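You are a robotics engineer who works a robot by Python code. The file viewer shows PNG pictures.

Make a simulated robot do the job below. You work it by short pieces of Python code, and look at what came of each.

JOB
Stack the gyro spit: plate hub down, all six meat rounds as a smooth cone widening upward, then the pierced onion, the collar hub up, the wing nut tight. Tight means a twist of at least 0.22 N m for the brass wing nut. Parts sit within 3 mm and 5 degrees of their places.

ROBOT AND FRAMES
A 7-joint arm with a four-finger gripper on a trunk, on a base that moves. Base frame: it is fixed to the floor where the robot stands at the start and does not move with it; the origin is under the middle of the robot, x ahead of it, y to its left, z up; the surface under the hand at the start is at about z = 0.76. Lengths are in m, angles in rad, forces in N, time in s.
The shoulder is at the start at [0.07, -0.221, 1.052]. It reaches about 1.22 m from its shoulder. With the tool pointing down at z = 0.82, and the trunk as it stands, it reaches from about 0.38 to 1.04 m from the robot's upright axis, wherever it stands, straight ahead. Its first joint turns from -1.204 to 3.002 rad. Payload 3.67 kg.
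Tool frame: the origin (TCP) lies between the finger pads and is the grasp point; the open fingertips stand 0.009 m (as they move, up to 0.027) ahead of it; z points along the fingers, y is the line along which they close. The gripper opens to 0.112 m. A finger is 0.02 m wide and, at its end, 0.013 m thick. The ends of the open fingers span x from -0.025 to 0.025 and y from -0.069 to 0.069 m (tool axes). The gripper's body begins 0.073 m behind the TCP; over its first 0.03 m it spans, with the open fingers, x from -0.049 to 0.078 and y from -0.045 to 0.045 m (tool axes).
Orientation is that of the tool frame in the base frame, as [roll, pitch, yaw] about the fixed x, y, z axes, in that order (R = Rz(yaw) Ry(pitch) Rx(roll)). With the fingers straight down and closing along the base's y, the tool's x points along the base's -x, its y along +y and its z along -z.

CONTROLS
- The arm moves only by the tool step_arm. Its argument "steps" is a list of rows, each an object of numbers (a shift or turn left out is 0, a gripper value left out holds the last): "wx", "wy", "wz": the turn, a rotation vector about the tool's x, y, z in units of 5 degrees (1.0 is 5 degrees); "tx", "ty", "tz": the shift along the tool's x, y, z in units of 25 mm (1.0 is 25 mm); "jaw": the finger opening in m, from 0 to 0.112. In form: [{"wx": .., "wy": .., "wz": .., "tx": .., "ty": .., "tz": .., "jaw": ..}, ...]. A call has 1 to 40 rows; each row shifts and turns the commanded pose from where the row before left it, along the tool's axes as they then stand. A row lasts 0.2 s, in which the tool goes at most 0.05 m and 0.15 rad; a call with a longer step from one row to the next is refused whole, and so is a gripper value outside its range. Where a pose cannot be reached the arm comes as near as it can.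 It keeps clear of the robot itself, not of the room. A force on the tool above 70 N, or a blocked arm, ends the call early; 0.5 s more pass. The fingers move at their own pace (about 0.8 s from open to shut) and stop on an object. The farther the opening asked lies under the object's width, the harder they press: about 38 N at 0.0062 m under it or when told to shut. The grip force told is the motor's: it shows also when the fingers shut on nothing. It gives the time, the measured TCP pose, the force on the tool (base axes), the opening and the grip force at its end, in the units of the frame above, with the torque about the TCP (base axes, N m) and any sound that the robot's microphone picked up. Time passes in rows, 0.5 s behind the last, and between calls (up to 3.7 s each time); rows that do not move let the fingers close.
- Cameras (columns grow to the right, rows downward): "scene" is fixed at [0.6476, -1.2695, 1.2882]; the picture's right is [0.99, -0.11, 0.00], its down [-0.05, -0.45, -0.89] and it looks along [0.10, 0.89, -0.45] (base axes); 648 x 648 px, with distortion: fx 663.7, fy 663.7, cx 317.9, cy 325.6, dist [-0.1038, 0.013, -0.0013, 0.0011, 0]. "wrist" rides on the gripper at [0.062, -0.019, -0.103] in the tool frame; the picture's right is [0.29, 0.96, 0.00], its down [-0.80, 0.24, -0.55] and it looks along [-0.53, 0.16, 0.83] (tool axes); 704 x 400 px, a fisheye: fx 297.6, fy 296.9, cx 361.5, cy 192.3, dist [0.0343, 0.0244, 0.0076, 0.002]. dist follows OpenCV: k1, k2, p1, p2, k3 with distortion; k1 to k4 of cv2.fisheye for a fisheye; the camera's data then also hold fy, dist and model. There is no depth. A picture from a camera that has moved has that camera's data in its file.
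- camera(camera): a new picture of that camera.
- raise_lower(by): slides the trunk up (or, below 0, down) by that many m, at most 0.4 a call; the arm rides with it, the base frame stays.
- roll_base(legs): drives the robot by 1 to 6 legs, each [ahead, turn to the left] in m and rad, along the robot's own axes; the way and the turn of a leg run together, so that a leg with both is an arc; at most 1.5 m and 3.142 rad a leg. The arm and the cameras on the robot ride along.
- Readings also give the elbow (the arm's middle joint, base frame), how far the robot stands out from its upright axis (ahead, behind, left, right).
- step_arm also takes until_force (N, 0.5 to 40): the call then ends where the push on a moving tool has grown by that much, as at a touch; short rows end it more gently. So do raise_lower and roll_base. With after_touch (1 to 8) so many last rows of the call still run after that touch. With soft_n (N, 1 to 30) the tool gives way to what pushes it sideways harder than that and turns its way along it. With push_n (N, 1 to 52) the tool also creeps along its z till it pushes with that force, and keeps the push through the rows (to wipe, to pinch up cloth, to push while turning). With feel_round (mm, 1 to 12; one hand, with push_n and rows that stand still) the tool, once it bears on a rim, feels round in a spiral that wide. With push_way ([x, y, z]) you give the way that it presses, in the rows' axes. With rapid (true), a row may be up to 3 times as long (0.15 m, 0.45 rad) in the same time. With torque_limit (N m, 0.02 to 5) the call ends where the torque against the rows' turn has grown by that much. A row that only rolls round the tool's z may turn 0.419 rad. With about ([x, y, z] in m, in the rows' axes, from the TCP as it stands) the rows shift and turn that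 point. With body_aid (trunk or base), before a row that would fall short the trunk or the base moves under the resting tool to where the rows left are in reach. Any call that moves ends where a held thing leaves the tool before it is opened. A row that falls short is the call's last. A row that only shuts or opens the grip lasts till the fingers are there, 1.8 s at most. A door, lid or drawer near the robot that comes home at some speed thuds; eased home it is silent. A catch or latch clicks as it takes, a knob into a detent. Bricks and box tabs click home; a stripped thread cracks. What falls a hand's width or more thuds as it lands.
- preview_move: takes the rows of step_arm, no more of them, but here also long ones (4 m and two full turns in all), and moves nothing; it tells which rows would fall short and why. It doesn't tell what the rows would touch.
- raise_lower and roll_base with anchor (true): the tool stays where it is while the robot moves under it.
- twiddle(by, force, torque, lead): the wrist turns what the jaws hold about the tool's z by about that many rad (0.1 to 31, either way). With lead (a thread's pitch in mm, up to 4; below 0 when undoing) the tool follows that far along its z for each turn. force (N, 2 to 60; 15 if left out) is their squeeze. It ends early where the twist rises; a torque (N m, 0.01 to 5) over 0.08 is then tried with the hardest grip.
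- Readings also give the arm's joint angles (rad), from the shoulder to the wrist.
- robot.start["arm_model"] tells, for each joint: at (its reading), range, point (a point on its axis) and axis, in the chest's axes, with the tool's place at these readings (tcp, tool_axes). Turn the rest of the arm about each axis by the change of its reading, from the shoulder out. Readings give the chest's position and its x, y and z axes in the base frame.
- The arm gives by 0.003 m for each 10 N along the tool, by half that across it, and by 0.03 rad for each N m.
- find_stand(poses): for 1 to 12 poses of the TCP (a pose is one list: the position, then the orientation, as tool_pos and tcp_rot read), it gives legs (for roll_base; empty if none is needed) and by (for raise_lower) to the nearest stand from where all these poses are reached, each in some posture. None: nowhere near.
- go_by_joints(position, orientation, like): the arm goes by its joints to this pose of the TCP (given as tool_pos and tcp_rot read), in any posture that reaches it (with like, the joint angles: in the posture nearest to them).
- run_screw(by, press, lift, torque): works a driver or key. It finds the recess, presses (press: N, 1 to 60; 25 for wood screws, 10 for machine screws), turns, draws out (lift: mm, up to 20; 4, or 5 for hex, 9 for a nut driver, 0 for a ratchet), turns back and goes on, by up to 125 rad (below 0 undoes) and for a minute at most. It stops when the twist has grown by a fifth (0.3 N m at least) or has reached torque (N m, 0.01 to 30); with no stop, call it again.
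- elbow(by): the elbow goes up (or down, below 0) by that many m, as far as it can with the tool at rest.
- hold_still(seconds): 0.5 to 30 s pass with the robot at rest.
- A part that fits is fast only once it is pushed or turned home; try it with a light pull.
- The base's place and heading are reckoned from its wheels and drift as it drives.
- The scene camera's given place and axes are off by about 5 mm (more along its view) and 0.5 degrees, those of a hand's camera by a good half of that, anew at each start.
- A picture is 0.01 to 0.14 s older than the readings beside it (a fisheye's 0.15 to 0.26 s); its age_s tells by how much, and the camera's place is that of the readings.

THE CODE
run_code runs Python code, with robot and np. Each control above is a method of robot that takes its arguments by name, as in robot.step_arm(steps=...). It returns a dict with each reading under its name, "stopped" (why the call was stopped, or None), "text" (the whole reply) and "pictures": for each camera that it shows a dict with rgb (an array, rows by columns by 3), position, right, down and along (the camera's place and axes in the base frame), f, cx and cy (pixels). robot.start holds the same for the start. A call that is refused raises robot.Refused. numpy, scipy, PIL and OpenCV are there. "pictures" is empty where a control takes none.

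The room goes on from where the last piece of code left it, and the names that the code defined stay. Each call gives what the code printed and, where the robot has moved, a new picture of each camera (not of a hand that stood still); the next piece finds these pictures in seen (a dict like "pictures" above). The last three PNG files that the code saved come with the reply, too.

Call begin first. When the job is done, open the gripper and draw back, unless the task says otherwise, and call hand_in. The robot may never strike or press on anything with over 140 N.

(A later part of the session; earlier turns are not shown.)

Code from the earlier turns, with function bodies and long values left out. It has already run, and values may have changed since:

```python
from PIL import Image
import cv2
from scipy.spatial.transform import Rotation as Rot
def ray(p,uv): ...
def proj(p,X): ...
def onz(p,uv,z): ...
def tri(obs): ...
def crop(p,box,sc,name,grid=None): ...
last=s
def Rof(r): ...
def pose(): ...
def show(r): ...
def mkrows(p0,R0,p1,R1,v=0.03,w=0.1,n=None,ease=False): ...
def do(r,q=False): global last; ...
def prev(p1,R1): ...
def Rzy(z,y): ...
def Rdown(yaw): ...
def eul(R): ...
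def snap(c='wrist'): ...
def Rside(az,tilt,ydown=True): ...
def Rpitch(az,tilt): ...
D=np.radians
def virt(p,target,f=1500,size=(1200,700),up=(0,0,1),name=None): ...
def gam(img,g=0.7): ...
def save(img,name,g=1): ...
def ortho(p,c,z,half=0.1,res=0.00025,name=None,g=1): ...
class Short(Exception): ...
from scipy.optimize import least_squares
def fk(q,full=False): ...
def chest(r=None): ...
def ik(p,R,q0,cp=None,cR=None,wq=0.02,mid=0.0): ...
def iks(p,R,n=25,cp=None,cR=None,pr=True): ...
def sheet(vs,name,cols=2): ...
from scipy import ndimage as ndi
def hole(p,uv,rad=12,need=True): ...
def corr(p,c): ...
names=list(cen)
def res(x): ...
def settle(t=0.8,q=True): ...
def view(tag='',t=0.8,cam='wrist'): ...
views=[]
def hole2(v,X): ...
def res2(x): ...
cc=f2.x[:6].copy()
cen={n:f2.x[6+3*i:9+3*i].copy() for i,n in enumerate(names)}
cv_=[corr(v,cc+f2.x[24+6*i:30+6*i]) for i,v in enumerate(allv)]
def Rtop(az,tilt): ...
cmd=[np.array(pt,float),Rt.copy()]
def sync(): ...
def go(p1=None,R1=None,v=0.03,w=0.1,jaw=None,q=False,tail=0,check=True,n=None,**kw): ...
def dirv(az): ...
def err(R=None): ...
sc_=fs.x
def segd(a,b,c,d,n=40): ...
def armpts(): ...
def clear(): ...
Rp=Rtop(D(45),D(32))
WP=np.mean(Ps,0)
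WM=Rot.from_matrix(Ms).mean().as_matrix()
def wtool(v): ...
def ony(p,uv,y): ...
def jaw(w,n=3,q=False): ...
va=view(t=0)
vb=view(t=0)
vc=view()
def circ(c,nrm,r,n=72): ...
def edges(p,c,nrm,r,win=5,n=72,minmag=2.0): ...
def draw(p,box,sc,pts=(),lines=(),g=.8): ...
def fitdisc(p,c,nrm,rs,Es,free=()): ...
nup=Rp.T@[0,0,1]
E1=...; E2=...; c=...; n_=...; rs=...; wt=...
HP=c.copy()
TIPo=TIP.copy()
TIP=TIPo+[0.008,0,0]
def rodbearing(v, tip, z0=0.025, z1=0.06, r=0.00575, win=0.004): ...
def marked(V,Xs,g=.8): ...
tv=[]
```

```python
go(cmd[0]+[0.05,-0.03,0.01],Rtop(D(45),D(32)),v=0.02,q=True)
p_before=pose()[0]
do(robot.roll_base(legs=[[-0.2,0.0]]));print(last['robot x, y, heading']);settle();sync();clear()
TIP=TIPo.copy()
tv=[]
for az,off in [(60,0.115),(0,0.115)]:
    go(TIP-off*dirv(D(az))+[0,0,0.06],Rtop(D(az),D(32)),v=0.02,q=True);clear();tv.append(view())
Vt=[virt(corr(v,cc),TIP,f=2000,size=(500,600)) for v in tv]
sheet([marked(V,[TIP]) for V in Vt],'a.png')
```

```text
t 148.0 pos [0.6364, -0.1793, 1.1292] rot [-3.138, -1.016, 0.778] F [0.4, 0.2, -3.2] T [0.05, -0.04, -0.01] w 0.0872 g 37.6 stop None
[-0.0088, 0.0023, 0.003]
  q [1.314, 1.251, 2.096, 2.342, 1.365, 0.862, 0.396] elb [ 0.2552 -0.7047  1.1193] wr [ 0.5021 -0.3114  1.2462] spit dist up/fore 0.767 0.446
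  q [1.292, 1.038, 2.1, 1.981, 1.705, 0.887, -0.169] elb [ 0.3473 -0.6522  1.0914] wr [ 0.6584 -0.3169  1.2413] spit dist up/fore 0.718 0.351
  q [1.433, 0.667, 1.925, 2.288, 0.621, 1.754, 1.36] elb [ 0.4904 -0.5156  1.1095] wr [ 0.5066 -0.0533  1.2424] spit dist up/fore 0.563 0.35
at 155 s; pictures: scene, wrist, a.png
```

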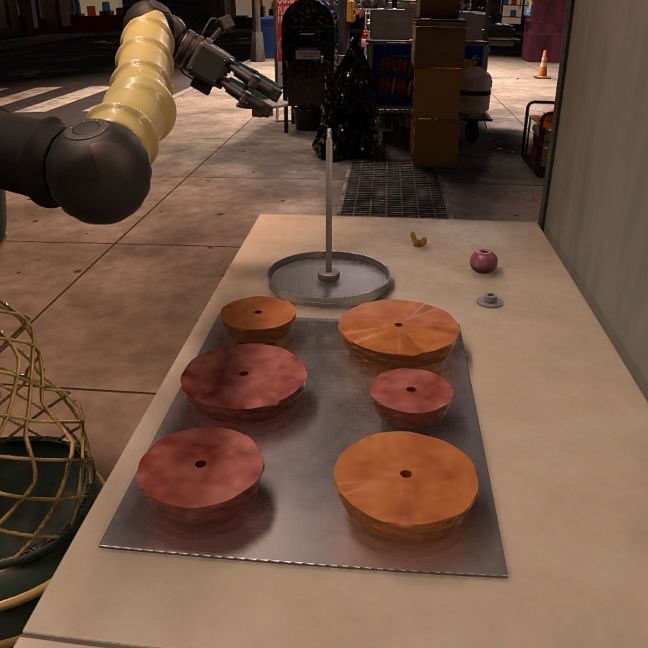

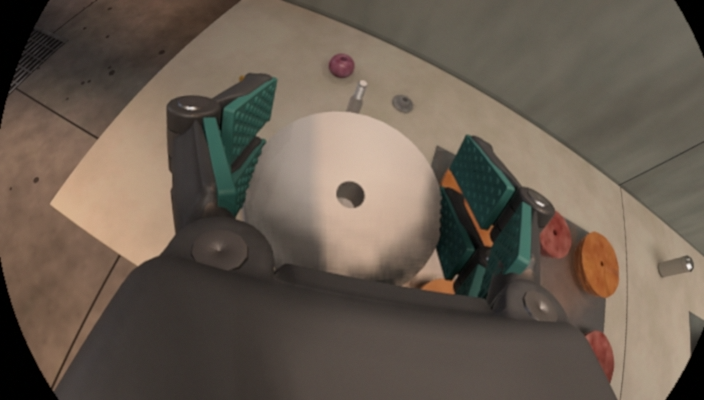

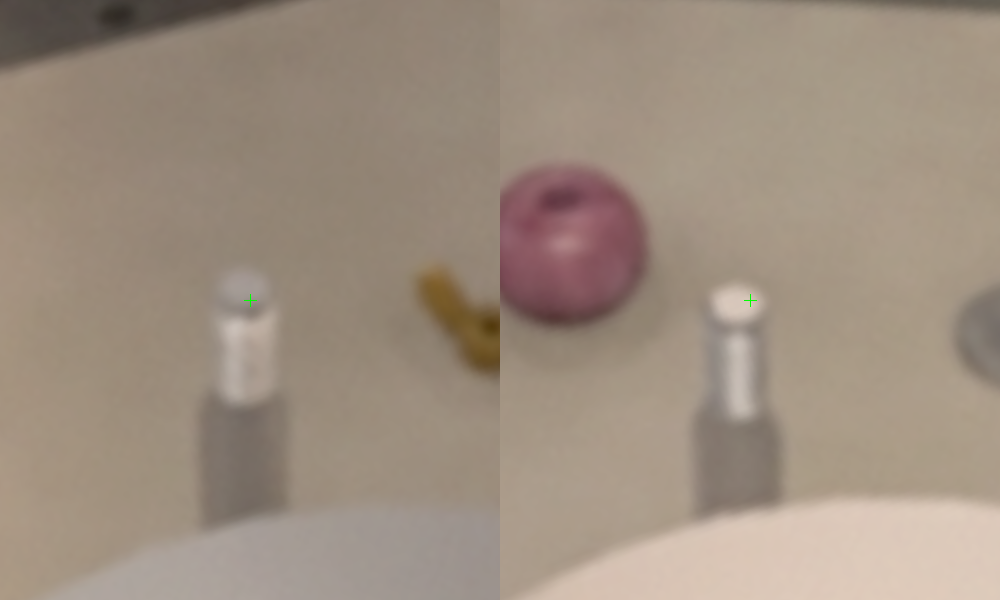

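```python
TIP,e=tri([(Vt[0],(244,290)),(Vt[1],(237,303))]);print(TIP,e)
def campose(v):
    q=corr(v,cc);M=np.array([q['right'],q['down'],q['along']]).T;R=M@WM.T
    return q['position']-R@WP,R
def meas(t=0.6):
    # mean of the two readings of the tool's pose
    v=view(t=t);p1,R1=pose();p2,R2=campose(v)
    return (p1+p2)/2,Rot.from_matrix([R1,R2]).mean().as_matrix(),v
def aim(pt_tool,target,R,n=2,tol=0.0005,rtol=0.004,v=0.01):
    # bring a point fixed in the tool to target, tool turned as R
    for i in range(n+1):
        p,Rm,vw=meas();e=np.array(target)-(p+Rm@pt_tool);er=Rot.from_matrix(R@Rm.T)
        print('  aim err',np.round(e*1000,1),np.round(er.as_rotvec()*1000,1))
        if i==n or (np.abs(e).max()<tol and er.magnitude()<rtol): break
        Rc=(er.as_matrix() if er.magnitude()>rtol else np.eye(3))@cmd[1]
        go(cmd[0]+cmd[1]@pt_tool+e-Rc@pt_tool,Rc,v=v,q=True)
    return vw
Rs=Rtop(D(20),D(32))
tgt=TIP+[0,0,0.030]
go(tgt-Rs@HP+[0,0,0.015],Rs,v=0.015,q=True);go(tgt-Rs@HP,Rs,v=0.01,q=True);clear()
vw=aim(HP,tgt,Rs)
def sview(n=3):
    Ss=[snap('scene') for i in range(n)];S=dict(Ss[0]);S['rgb']=np.mean([x['rgb'] for x in Ss],0).astype(np.uint8);return corr(S,sc_)
S=sview();V=virt(S,TIPo+[0,0,.015],f=9000,size=(1000,700));Image.fromarray(marked(V,[TIPo,TIPo+[0,0,.03]],.6)).save('a.png')
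crop(vw,(290,140,410,250),7,'b.png')
```

```text
[ 0.8106 -0.0534  1.064 ] [array([-0.9,  2.2]), array([-0.9, -2.2])]
  q [1.396, 0.735, 1.946, 2.032, 0.764, 1.227, 0.949] elb [ 0.4681 -0.5439  1.0879] wr [ 0.6385 -0.1147  1.2239] spit dist up/fore 0.598 0.243
  aim err [-0.2 -1.   0.1] [ 2.2 -3.2  1.9]
  aim err [ 0.2  0.5 -0.2] [ 2.5 -3.   1.3]
  aim err [-0.6  1.6  0.9] [-5.5  7.7  2.4]
at 161 s; pictures: scene, wrist, a.png, b.png
```

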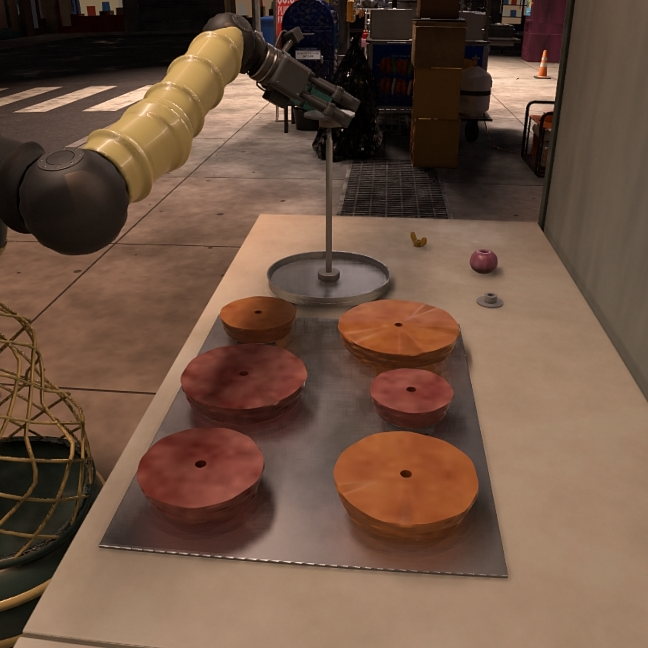

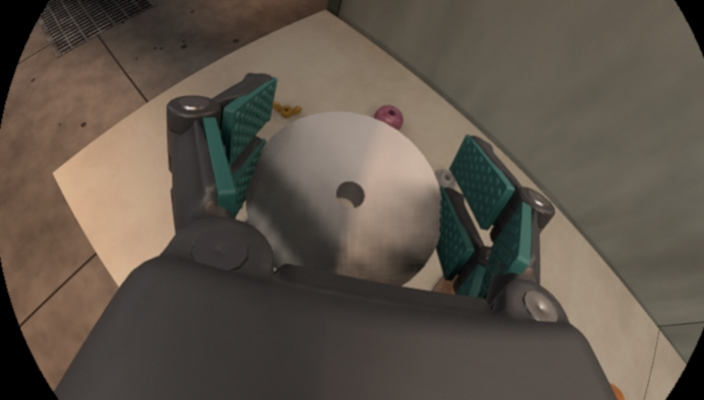

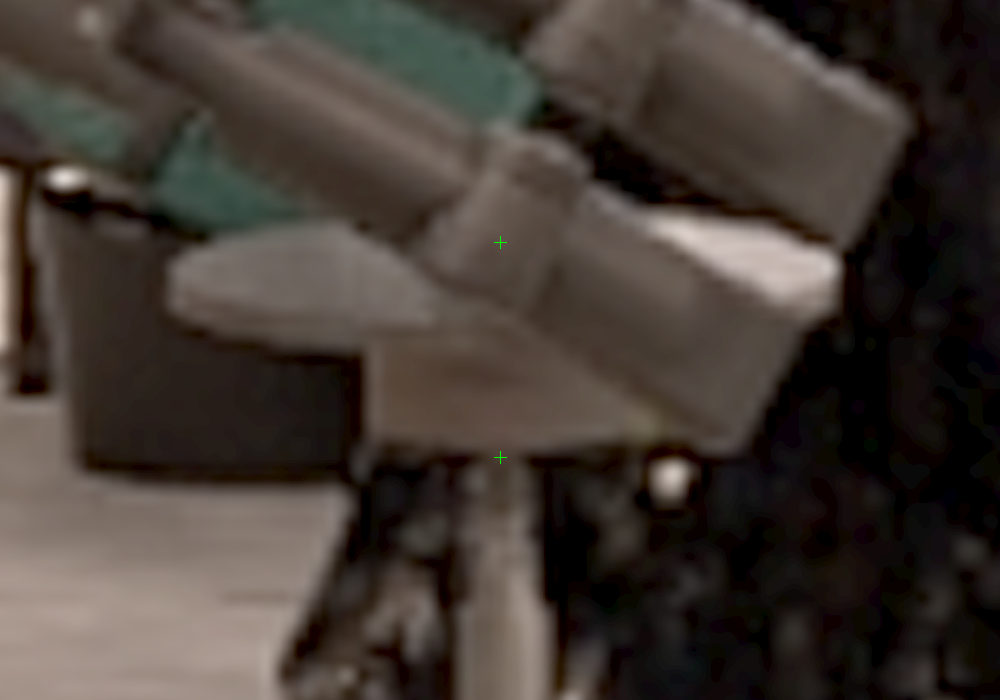

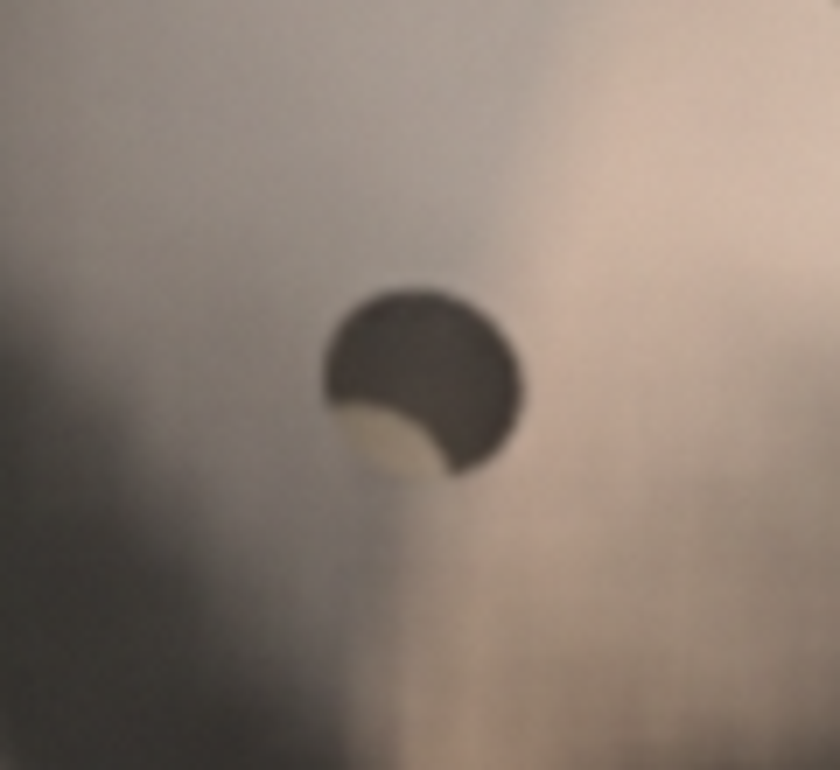

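```python
def mf(t=0.8):
    r=settle(t);F=np.array(r['mean force']) if 'mean force' in r else np.array(r['force']);return F
def state(HP_,t=0.8):
    F=mf(t);p,R=pose();print('  hole-tip mm',np.round((p+R@HP_-TIP)*1000,1),'F',F,'T',last['torque'],'w',last['width'],'cmd-p',np.round((cmd[0]-p)*1000,1));return F
go(cmd[0]+[-0.0003,0.001,-0.002],v=0.002,q=True);state(HP)
go(cmd[0]+[0,0,-0.018],v=0.002,until_force=3,q=True);state(HP)
crop(view(t=0),(290,140,410,250),7,'b.png')
```

```text
hole-tip mm [ 1.1  1.1 29.1] F [-0.09  0.14 -3.49] T [0.03, -0.01, 0.02] w 0.0872 cmd-p [-1.4 -0.5 -1.2]
  hole-tip mm [ 2.5  0.4 10.9] F [-0.13 -0.12 -3.27] T [0.0, -0.02, 0.02] w 0.0872 cmd-p [-2.8  0.2 -1. ]
at 165 s; pictures: scene, wrist, b.png
```

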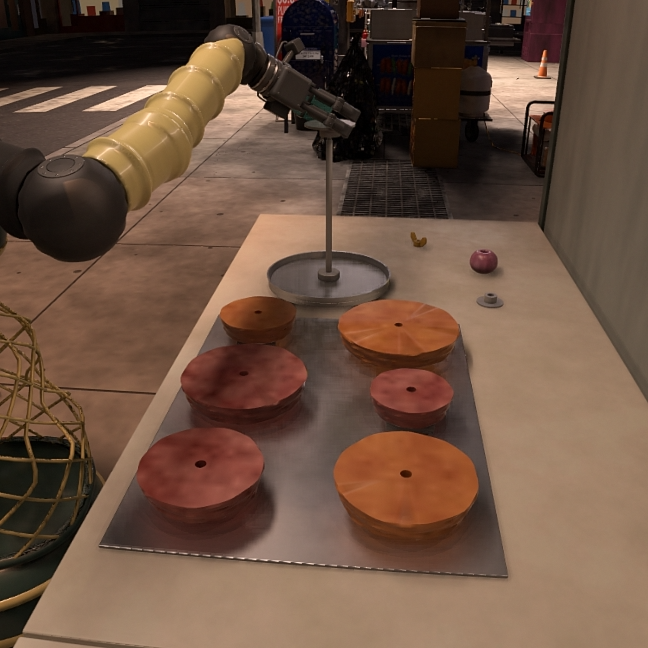

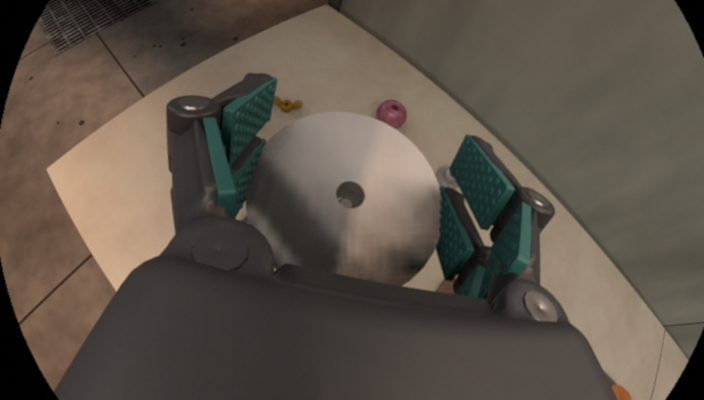

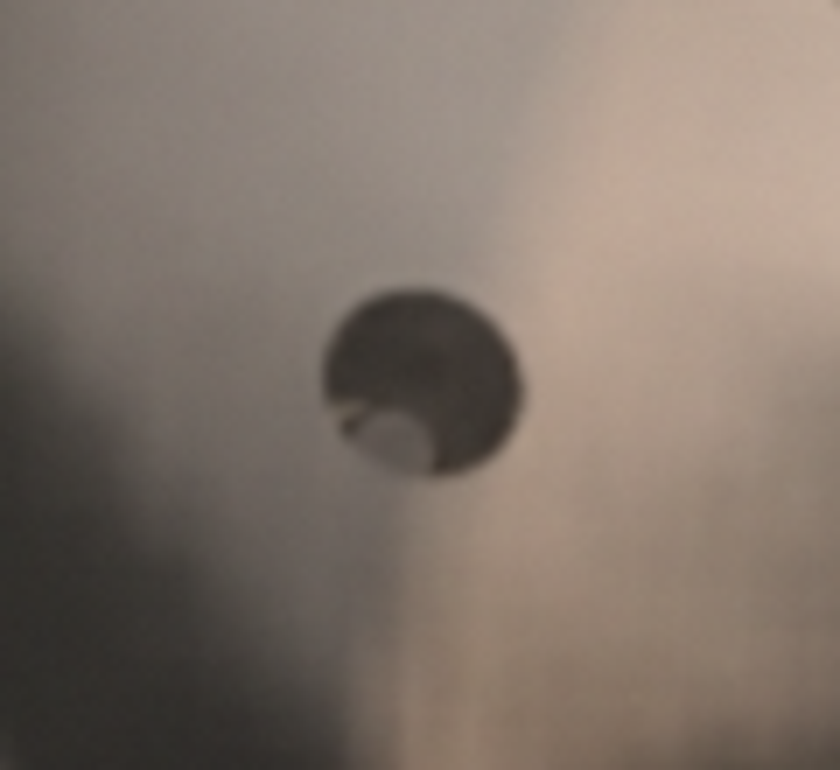

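```python
v=views[-1];wt=wtool(v);d=ray(wt,(345.5,203.6))
for dz in (0.008,0.010,0.012):
    X=WP+d*((HP-dz*nup-WP)@nup)/(d@nup);print(dz,Rs@(HP-X)*1000)
go(cmd[0]+[-0.0015,0,-0.012],v=0.002,until_force=4,q=True);state(HP)
a=view(t=0)
go(cmd[0]+[0,0,-0.012],v=0.002,until_force=4,q=True);state(HP)
b=view(t=0)
sheet([draw(x,(300,140,400,240),6) for x in (a,b)],'b.png')
```

```text
0.008 [1.7883 0.4029 8.    ]
0.01 [ 0.9232  0.3639 10.    ]
0.012 [ 0.0582  0.325  12.    ]
  hole-tip mm [-1.2  0.8 -0.9] F [ 1.19 -2.08 -2.98] T [-0.06, -0.04, 0.03] w 0.0872 cmd-p [-0.6 -0.3 -1.2]
t 169.1 pos [0.8122, -0.0518, 1.0736] rot [3.133, -1.026, 0.355] F [3.5, -1.9, -2.6] T [-0.07, -0.12, 0.01] w 0.0872 g 37.0 stop stopped in row 3: the force on the tool changed by as much as was asked; the commanded pose now lies on the row's line, as far along as the tool got
   > joints allow a turn about the tool's z of: [2.443, -6.283]
   > stopped in row 3: the force on the tool changed by as much as was asked; the commanded pose now lies on the row's line, as far along as the tool got
  hole-tip mm [-1.7  0.2 -2.4] F [ 3.16 -2.27 -3.11] T [-0.07, -0.08, 0.02] w 0.0872 cmd-p [-0.2  0.   0. ]
at 170 s; pictures: scene, wrist, b.png
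```

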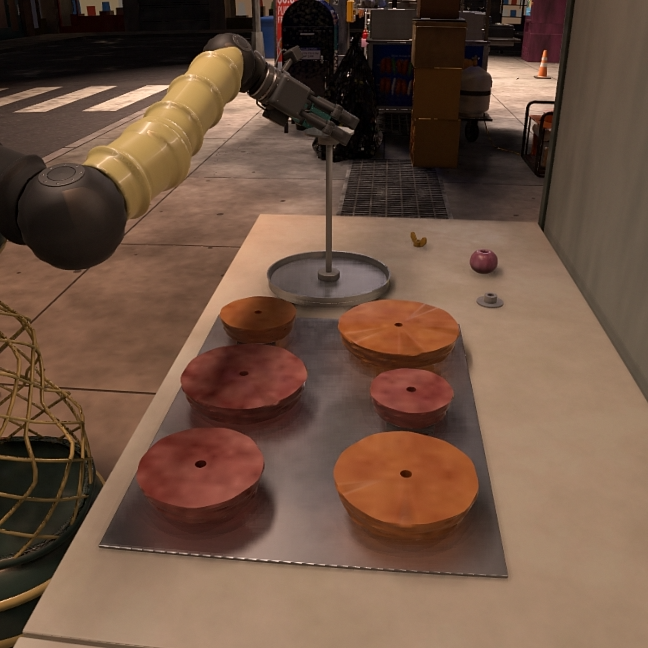

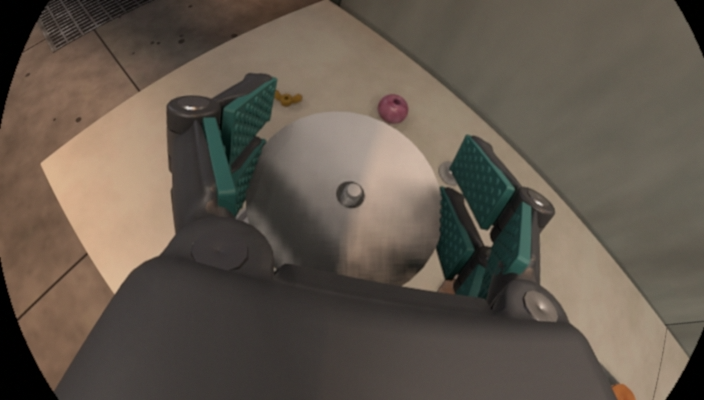

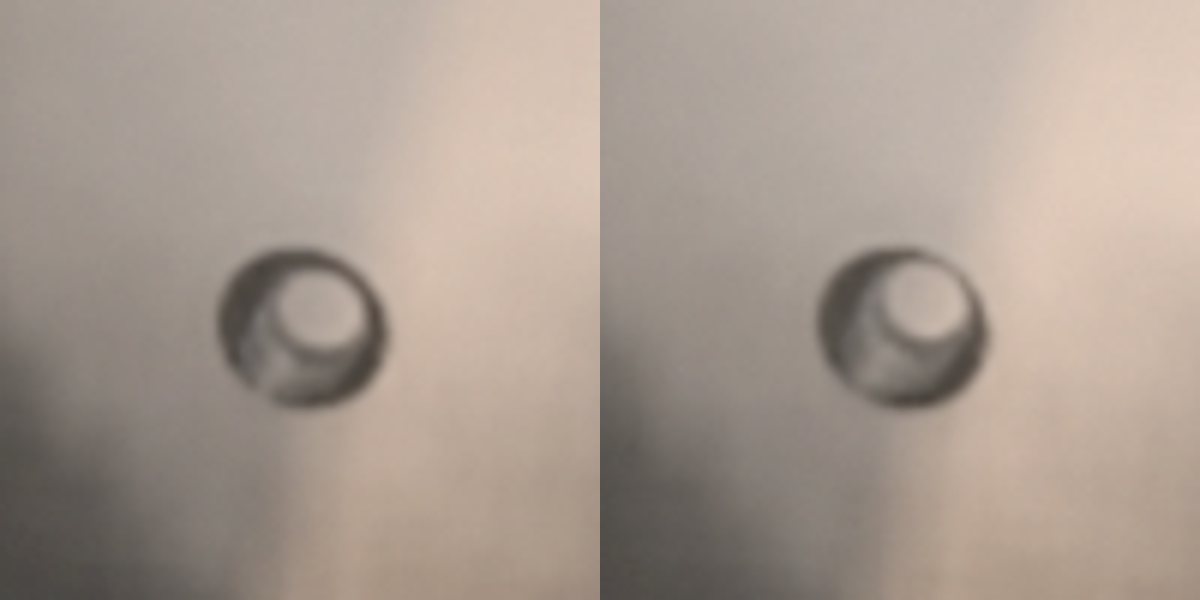

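```python
def slide(HP_,zend,W,step=0.02,v=0.005,uf=4,gain=0.00025,Fz_stop=4,maxn=40,pr=True):
    F=mf(0.5)
    for i in range(maxn):
        p,R=pose();z=(p+R@HP_)[2]
        if z<zend+0.0012: return 'there'
        lat=np.clip(F[:2]*gain,-.0012,.0012)*(np.abs(F[:2])>0.5)
        if np.linalg.norm(F[:2])>3:
            go(cmd[0]+np.r_[lat,0],q=True);lat=lat*0.3
        dz=min(step,z-zend);n=int(np.ceil(dz/v));p0,R0=cmd
        rows=mkrows(p0,R0,p0+np.r_[lat,-dz],R0,n=n)
        r=do(robot.step_arm(steps=rows,until_force=uf),True)
        if 'out of reach' in r['text']: show(r);sync();return 'reach'
        if r['stopped']: cmd[0]=np.r_[p0[:2]+lat*.5,r['tool_pos'][2]]
        else: cmd[0]=p0+np.r_[lat,-dz]
        F=mf(0.5);p,R=pose()
        if pr: print('  ',np.round((p+R@HP_-np.r_[TIP[:2],0])*1000,1),'F',F,'T',last['torque'],'elb',last['elbow'][2],'STOP' if r['stopped'] else '')
        if F[2]+W>Fz_stop: return 'pressed'
        if last['elbow'][2]<0.90 and last['elbow'][0]>0.38: return 'elbow'
    return 'max'
print(slide(HP,0.93,3.2));clear()
```

```text
[  -0.8    0.4 1061.4] F [ 0.96 -0.67 -3.35] T [0.0, -0.04, 0.02] elb 1.0701 STOP
   [  -0.8    0.2 1061.2] F [ 3.09 -0.56 -2.77] T [0.01, -0.14, 0.05] elb 1.0718 STOP
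   [  -0.8    0.5 1040.3] F [ 0.37  0.04 -3.19] T [0.01, 0.0, -0.03] elb 1.0606 
   [   0.3   -1.7 1021.3] F [ 0.26  0.16 -3.13] T [0.02, -0.01, 0.01] elb 1.055 
   [   0.1   -0.2 1001.7] F [-0.5  -0.46 -3.22] T [-0.05, 0.03, 0.02] elb 1.042 
   [ -0.3  -0.7 980.3] F [ 0.92 -0.09 -3.25] T [0.0, 0.0, -0.01] elb 1.0332 
   [ -0.4  -1.3 961.1] F [ 0.65 -0.25 -3.46] T [0.0, -0.03, 0.0] elb 1.0236 
   [ -0.4  -0.9 941.3] F [ 1.06 -2.53 -3.86] T [-0.05, -0.03, 0.02] elb 1.0132 STOP
   [ -1.2  -0.3 932. ] F [ 0.66 -0.27 -3.57] T [0.02, 0.0, -0.05] elb 1.0072 STOP
   [ -1.5  -0.3 930.9] F [ 1.43  0.02 -2.97] T [0.01, -0.03, -0.03] elb 1.0116 
there
  q [1.176, 0.756, 1.854, 2.032, 0.482, 1.075, 1.042] elb [ 0.4391 -0.552   1.0071] wr [ 0.6368 -0.1163  1.0598] spit dist up/fore 0.62 0.185
at 188 s; pictures: scene, wrist
```

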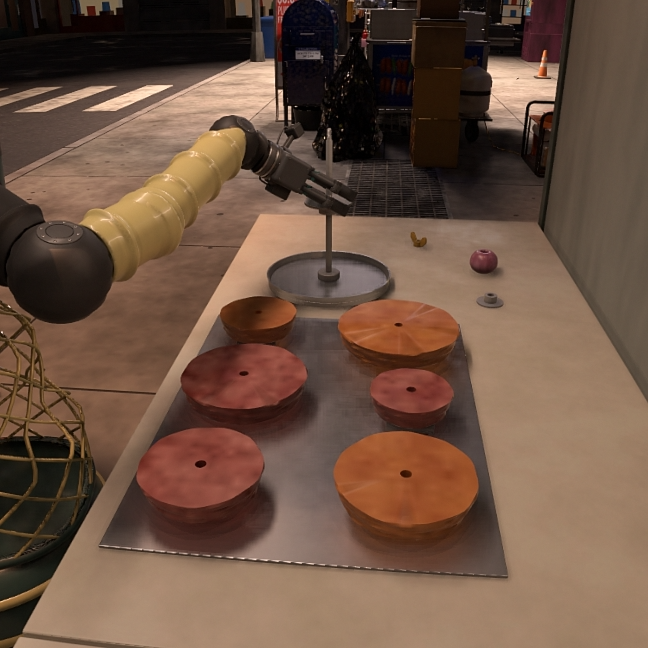

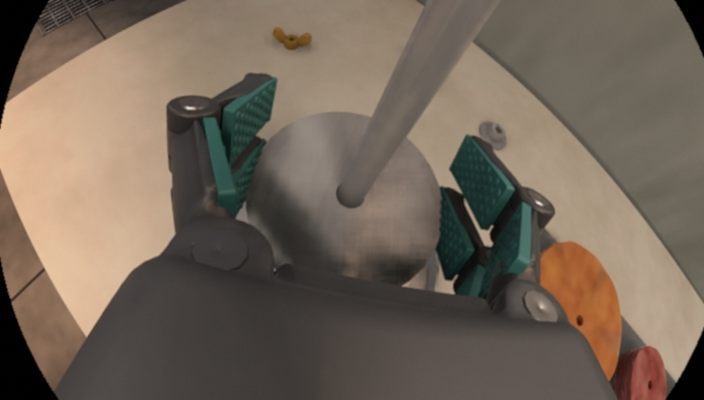

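```python
print(slide(HP,0.815,3.2));clear()
print(slide(HP,0.795,3.2,step=0.01,v=0.0015,uf=5,Fz_stop=2.5,maxn=5));clear()
```

```text
[ -0.4  -1.1 910.7] F [ 0.32 -0.65 -3.95] T [0.02, -0.03, -0.02] elb 0.9976 
   [ -1.1  -0.5 892.1] F [ 0.43  0.25 -3.18] T [0.02, 0.0, -0.04] elb 0.9913 
   [  0.8  -1.2 871.3] F [ 0.01  0.38 -3.08] T [-0.02, 0.01, -0.01] elb 0.9761 
   [  0.1  -1.3 850.5] F [ 0.34  0.46 -2.95] T [0.02, 0.0, 0.02] elb 0.9694 
   [  0.   -0.4 831.2] F [ 0.72  1.05 -3.95] T [0.02, -0.05, -0.03] elb 0.9633 
   [ -0.   -0.4 816.7] F [-0.21  0.04 -3.54] T [0.02, -0.01, 0.02] elb 0.9538 
   [ -0.5   0.1 813.3] F [ 0.13 -0.2  -3.18] T [0.01, -0.02, 0.06] elb 0.947 
there
  q [1.025, 0.738, 1.808, 1.955, 0.288, 0.96, 1.101] elb [ 0.4167 -0.5444  0.9505] wr [ 0.6367 -0.1163  0.943 ] spit dist up/fore 0.628 0.185
   [  0.5  -0.4 808.9] F [-1.05  1.11 -2.86] T [0.09, 0.04, 0.01] elb 0.9506 STOP
   [ -0.1  -0.6 808.5] F [-0.49 -0.46 -2.63] T [0.0, 0.01, -0.01] elb 0.949 STOP
   [ -0.9  -0.2 809.5] F [ 0.12  0.36 -2.13] T [0.04, 0.0, -0.01] elb 0.9515 STOP
   [  0.5   0.8 809.1] F [ 0.61 -0.04 -2.12] T [0.02, 0.04, -0.01] elb 0.9503 STOP
   [  0.3   0.6 809.1] F [ 1.61 -1.16 -1.81] T [-0.01, -0.05, -0.01] elb 0.9517 STOP
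max
  q [1.026, 0.738, 1.798, 1.951, 0.279, 0.956, 1.11] elb [ 0.4167 -0.5445  0.9504] wr [ 0.6366 -0.1165  0.9381] spit dist up/fore 0.628 0.185
at 209 s; pictures: scene, wrist
```

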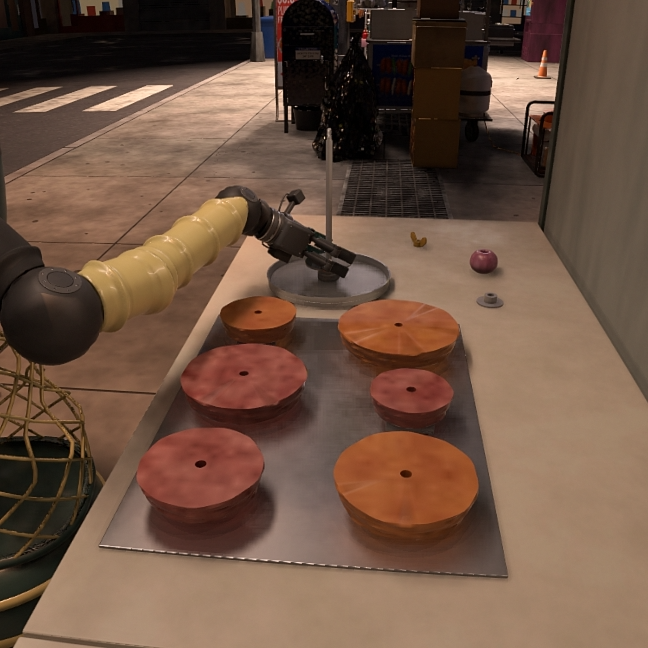

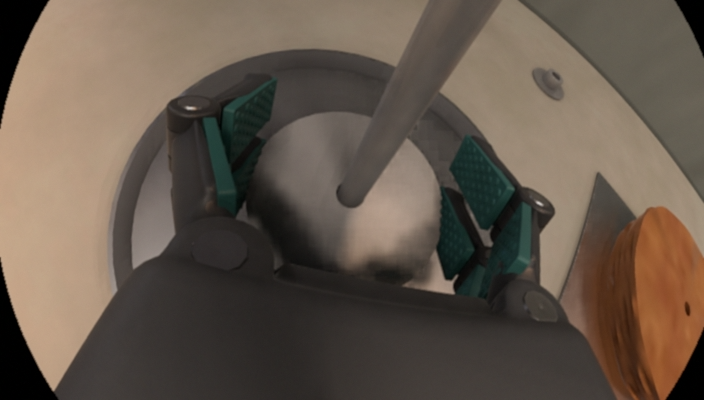

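```python
jaw(0.112)
go(cmd[0]-0.09*dirv(D(20))+[0,0,0.05],v=0.012,q=True)
v=view();S=sview()
crop(S,(280,235,380,300),10,'a.png')
q=corr(v,cc);c=np.r_[TIP[:2],0.806];n_=np.array([0,0,1.])
for it in range(2):
    E1=edges(q,c,n_,.0455,4-it);c,n_,rs,m=fitdisc(q,c,n_,[.0455],[E1])
print(c,n_,m)
Image.fromarray(draw(q,(220,20,470,250),4,[E1],[proj(q,circ(c,n_,.0455))])).save('b.png')
```

```text
t 210.2 pos [0.8139, -0.0512, 0.821] rot [3.141, -1.017, 0.344] F [-0.6, -0.3, 0.3] T [-0.02, -0.01, 0.0] w 0.1121 g 0.0 stop None
   > mean force: [0.25, -0.37, -0.18]
   > joints allow a turn about the tool's z of: [2.443, -5.585]
[ 0.8095 -0.0534  0.8078] [-0.0024 -0.0002  1.    ] 0.01149997852575163
at 213 s; pictures: scene, wrist, a.png, b.png
```

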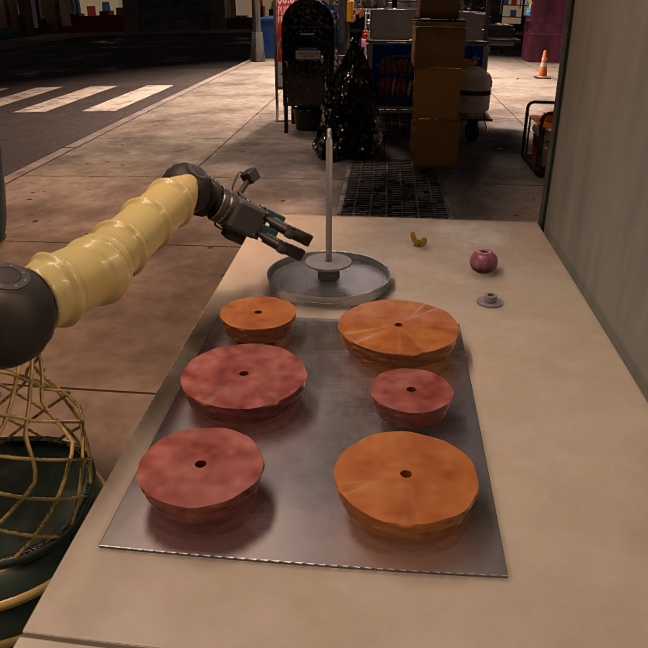

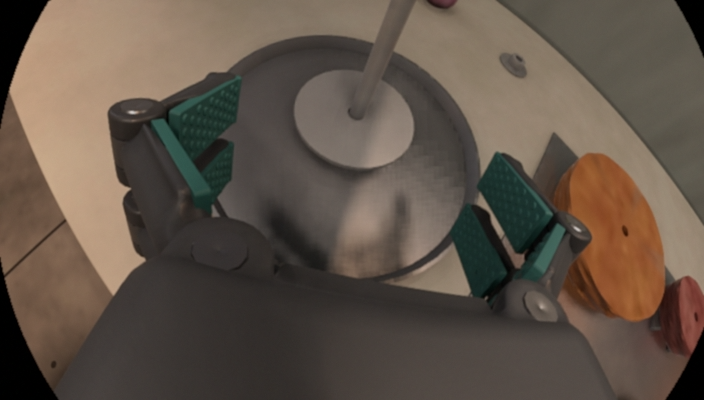

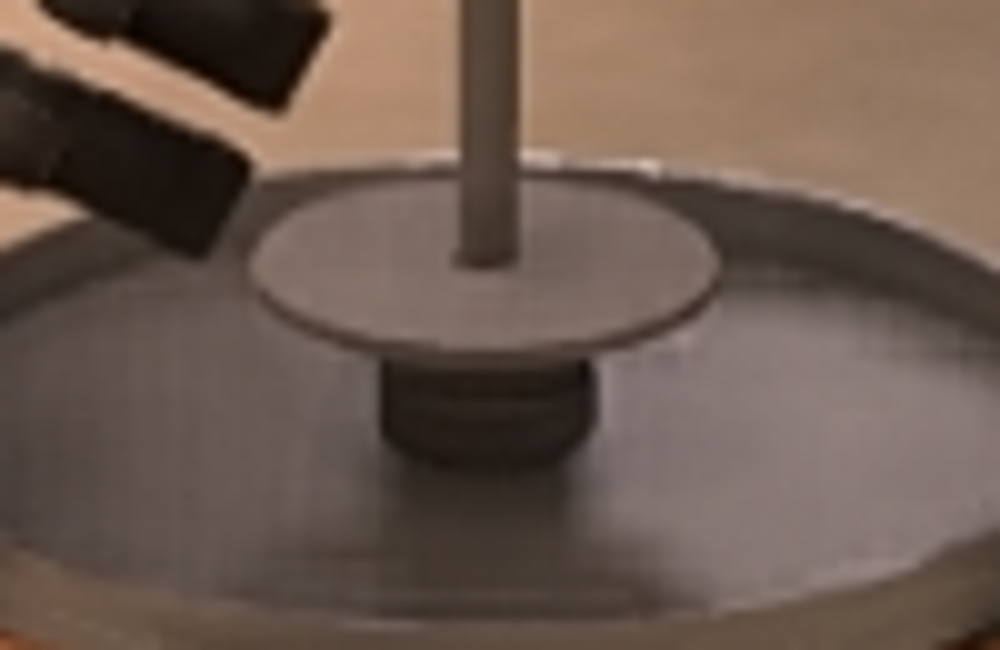

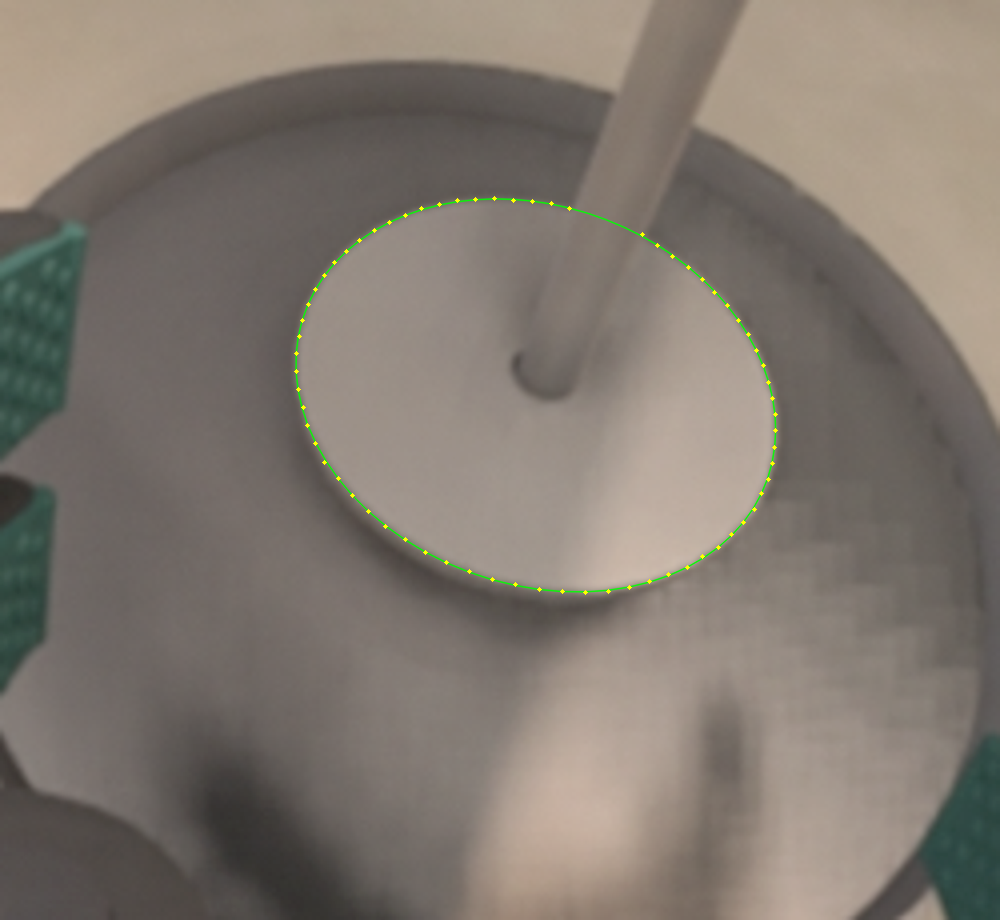

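```python
go([0.68,-0.16,0.98],Rtop(D(10),D(32)),q=True);clear()
Rm_=Rtop(D(-12),D(32))
go([0.78,-0.52,0.93],Rm_,q=True);clear();va=view()
go([0.86,-0.54,0.89],Rm_,q=True,v=0.02);clear();vb=view()
for v in (va,vb):
    q=corr(v,cc)
    for n in names:
        r=hole2(q,cen[n])
        if r is not None: print(n,onz(q,r[0],.811),(onz(q,r[0],.811)-cen[n])*1000)
q=corr(vb,cc);c=onz(q,hole2(q,cen['MR'])[0],.811)
E=edges(q,c,[0,0,1],.055,6,180);P=onz(q,E,.811)-c
for az in range(-60,61,10):
    l=dirv(D(az+90));print(az,np.round([(P@l).max()*1000,(P@l).min()*1000,np.ptp(P@l)*1000],1))
Image.fromarray(draw(q,(230,70,470,300),4,[E],[proj(q,circ(c,[0,0,1],.055))])).save('b.png')
```

```text
q [1.14, 1.021, 1.92, 2.391, 0.48, 1.29, 1.21] elb [ 0.3409 -0.6459  1.0367] wr [ 0.4944 -0.194   1.0995] spit dist up/fore 0.718 0.348
  q [1.063, 1.374, 1.927, 2.002, 0.515, 0.904, 1.196] elb [ 0.1867 -0.7237  1.0959] wr [ 0.5971 -0.4768  1.0476] spit dist up/fore 0.771 0.474
  q [1.086, 1.246, 1.897, 1.772, 0.527, 0.813, 1.119] elb [ 0.2435 -0.7038  1.0636] wr [ 0.6771 -0.5024  1.0083] spit dist up/fore 0.763 0.468
numpy/_core/fromnumeric.py:3860: RuntimeWarning: Mean of empty slice.
  return _methods._mean(a, axis=axis, dtype=dtype,
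numpy/_core/_methods.py:144: RuntimeWarning: invalid value encountered in scalar divide
  ret = ret.dtype.type(ret / rcount)
Traceback (most recent call last):
  File "code35", line 9, in <module>
    r=hole2(q,cen[n])
  File "code14", line 6, in hole2
    r=hole(v,r[0],rad)
  File "code11", line 5, in hole
    u0,v0=int(round(uv[0])),int(round(uv[1]))
              ~~~~~^^^^^^^
ValueError: cannot convert float NaN to integer
at 221 s; pictures: scene, wrist
```

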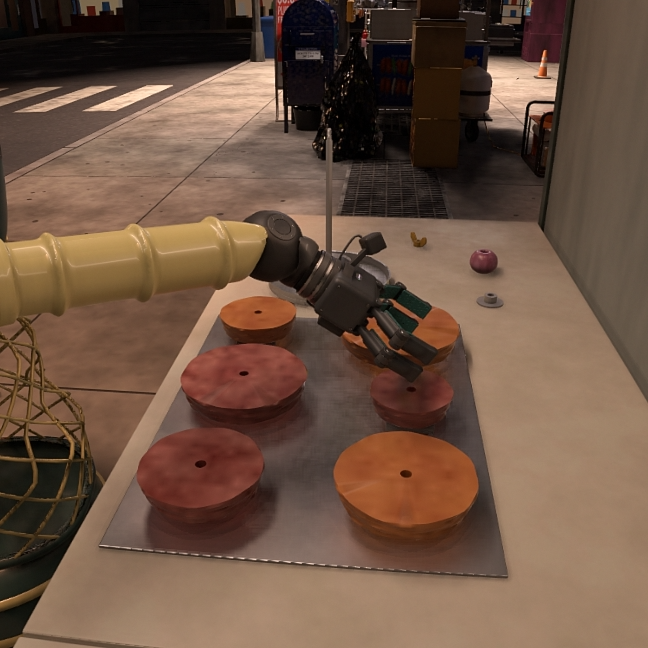

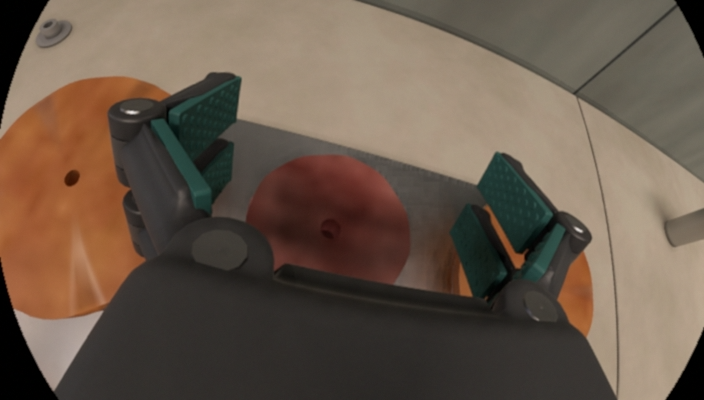

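```python
import warnings;warnings.simplefilter('ignore')
_h2=hole2
def hole2(v,X):
    try:
        r=_h2(v,X)
        return r if r is not None and np.isfinite(r[0]).all() else None
    except Exception: return None
def holefit(q,c,nrm=(0,0,1),r=.0064):
    c=np.array(c,float);nrm=np.array(nrm,float)
    for win in (5,3,2):
        E=edges(q,c,nrm,r,win,48,0.5);d=ray(q,E);X=q['position']+d*(((c-q['position'])@nrm)/(d@nrm))[:,None]
        a=np.cross(nrm,[0.123,1,0.05]);a/=np.linalg.norm(a);b=np.cross(nrm,a)
        f=least_squares(lambda x:(np.linalg.norm(X-(c+x[0]*a+x[1]*b),axis=1)-x[2])*1000,[0,0,r],loss='cauchy',f_scale=.15,x_scale=.001)
        c=c+f.x[0]*a+f.x[1]*b
    return c,f.x[2],np.median(np.abs(f.fun))
for v in (va,vb):
    q=corr(v,cc)
    for n in ('MR','FR','NR'):
        c,r,m=holefit(q,cen[n]+[0,.001,0]);print(n,c,(c-cen[n])*1000,r,m)
for q in (corr(va,cc),cv_[3],cv_[7]):
    c=holefit(q,cen['MR']+[0,.001,0])[0]
    E=edges(q,c,[0,0,1],.055,4,180);P=onz(q,E,.811)-c;rr=np.linalg.norm(P,axis=1);P=P[np.abs(rr-.055)<.0028]
    print([(az,round(float((P@dirv(D(az+90))).max()*1000),1),round(float((P@dirv(D(az+90))).min()*1000),1)) for az in range(-50,41,10)])
q=corr(va,cc);c=holefit(q,cen['MR']+[0,.001,0])[0];u=proj(q,c).astype(int);E=edges(q,c,[0,0,1],.055,4,180)
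Image.fromarray(draw(q,(u[0]-80,u[1]-80,u[0]+80,u[1]+80),6,[E],[proj(q,circ(c,[0,0,1],.056))])).save('b.png')
```

```text
MR [ 0.8579 -0.5394  0.811 ] [-0.169   1.5047  0.    ] 0.006378082498878653 0.031032891726357967
FR [ 0.881  -0.35    0.8109] [-2.8858  1.654   0.    ] 0.0059401014351741985 0.35043962615669133
NR [ 0.8067 -0.7039  0.8108] [-4.4125  5.5976  0.    ] 0.006412430543904961 0.2120030221513915
MR [ 0.8583 -0.5392  0.811 ] [0.2418 1.6365 0.    ] 0.0065424244728507575 0.030448095213117966
FR [ 0.8843 -0.351   0.8109] [0.454  0.6355 0.    ] 0.0062259472960798125 0.03552543673960738
NR [ 0.809  -0.7114  0.8108] [-2.1406 -1.972   0.    ] 0.006486109544940145 0.28148873164867083
[(-50, 55.2, -55.0), (-40, 55.7, -54.5), (-30, 55.6, -54.8), (-20, 55.1, -55.6), (-10, 54.9, -55.5), (0, 54.6, -55.3), (10, 54.8, -55.3), (20, 55.8, -54.9), (30, 55.8, -54.1), (40, 56.9, -55.3)]
[(-50, 55.1, -55.9), (-40, 55.8, -54.4), (-30, 55.6, -54.9), (-20, 54.9, -55.7), (-10, 54.7, -55.4), (0, 55.0, -55.5), (10, 54.5, -55.0), (20, 55.5, -54.8), (30, 55.9, -54.0), (40, 56.2, -55.1)]
[(-50, 55.2, -55.2), (-40, 55.8, -54.3), (-30, 55.5, -55.1), (-20, 54.6, -55.7), (-10, 56.6, -55.8), (0, 57.6, -55.5), (10, 56.9, -55.3), (20, 54.5, -55.1), (30, 53.5, -54.1), (40, 56.2, -55.1)]
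at 221 s; pictures: b.png
```

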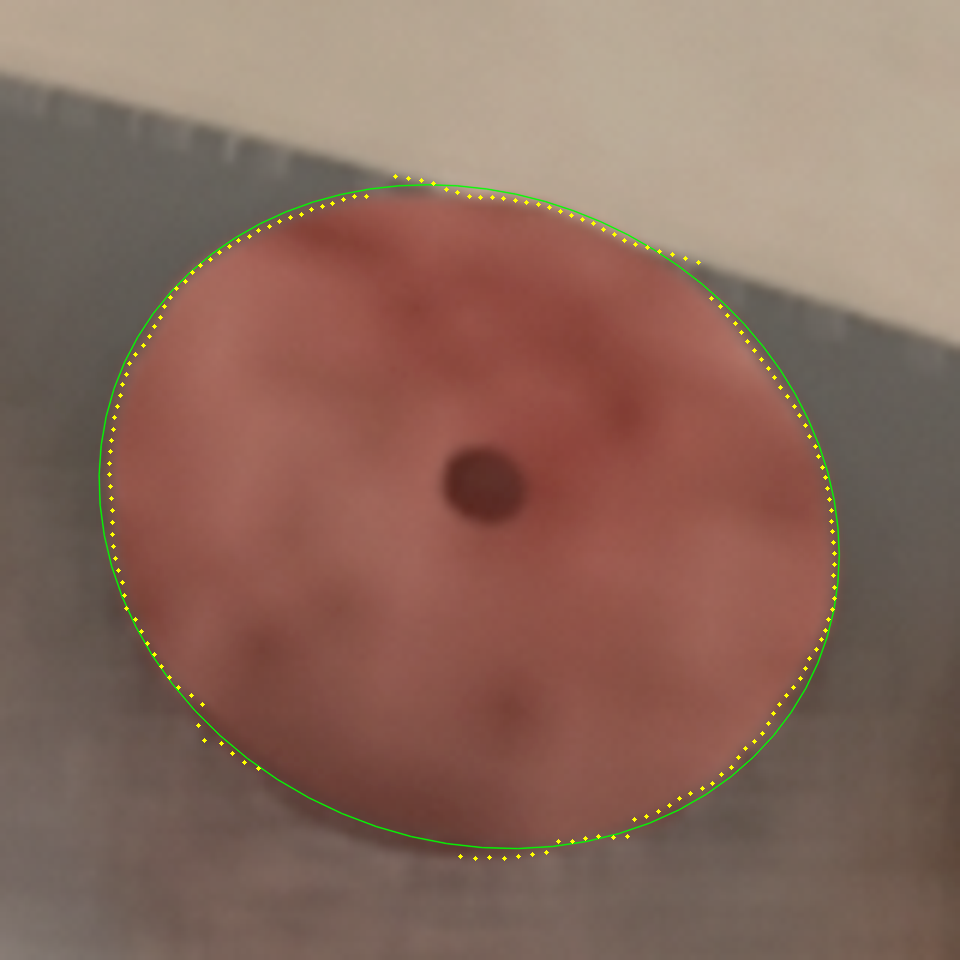

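```python
for n in names: cen[n]=cen[n]+[0.0001,0.0014,0]
cen['MR']=np.array([0.8581,-0.5393,0.811])
zt=Rm_[:,2]
go(cen['MR']-0.06*zt+[0,0,0.01],Rm_,v=0.012,q=True)
go(cen['MR']-0.03*zt,Rm_,v=0.006,q=True)
def holetool(v,guess,R):
    # hole in the tool frame, on the level plane through guess
    c,r,m=holefit(wtool(v),guess,R.T@[0,0,1]);return c,r,m
p,R,v=meas();g=R.T@(cen['MR']-p);print(g,holetool(v,g,R));clear()
```

```text
[0.0003 0.0002 0.0315] (array([0.0006, 0.001 , 0.032 ]), np.float64(0.006543690834760405), np.float64(0.016692835564629648))
  q [0.976, 1.258, 1.892, 1.803, 0.382, 0.777, 1.253] elb [ 0.2279 -0.7044  1.0511] wr [ 0.6485 -0.4942  0.9478] spit dist up/fore 0.766 0.47
at 226 s; pictures: scene, wrist
```

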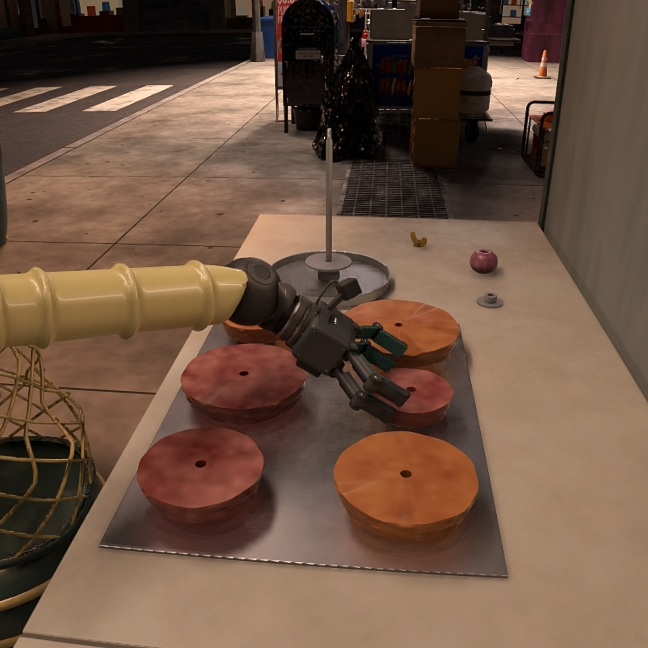

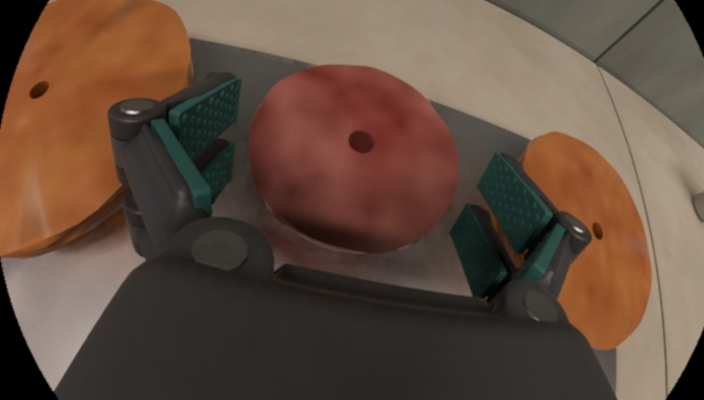

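```python
go(cmd[0]+cmd[1]@[0.0003,0.0008,0.016],v=0.003,until_force=2.5,q=True)
p,R,v=meas();g=R.T@(cen['MR']-p);c=holetool(v,g,R)[0];print(g,c,last['force'])
go(cmd[0]+cmd[1]@[0,np.clip(c[1],-.001,.001),0.013],v=0.002,until_force=2.5,q=True)
p,R,v=meas();g=R.T@(cen['MR']-p);c=holetool(v,g,R)[0];print(g,c,last['force'])
```

```text
[-0.0001  0.0013  0.0148] [0.     0.0016 0.0151] [-0.5, 0.2, 0.4]
[0.     0.0002 0.0013] [0.0002 0.0008 0.0016] [0.2, 0.4, 1.1]
at 231 s; pictures: scene, wrist
```

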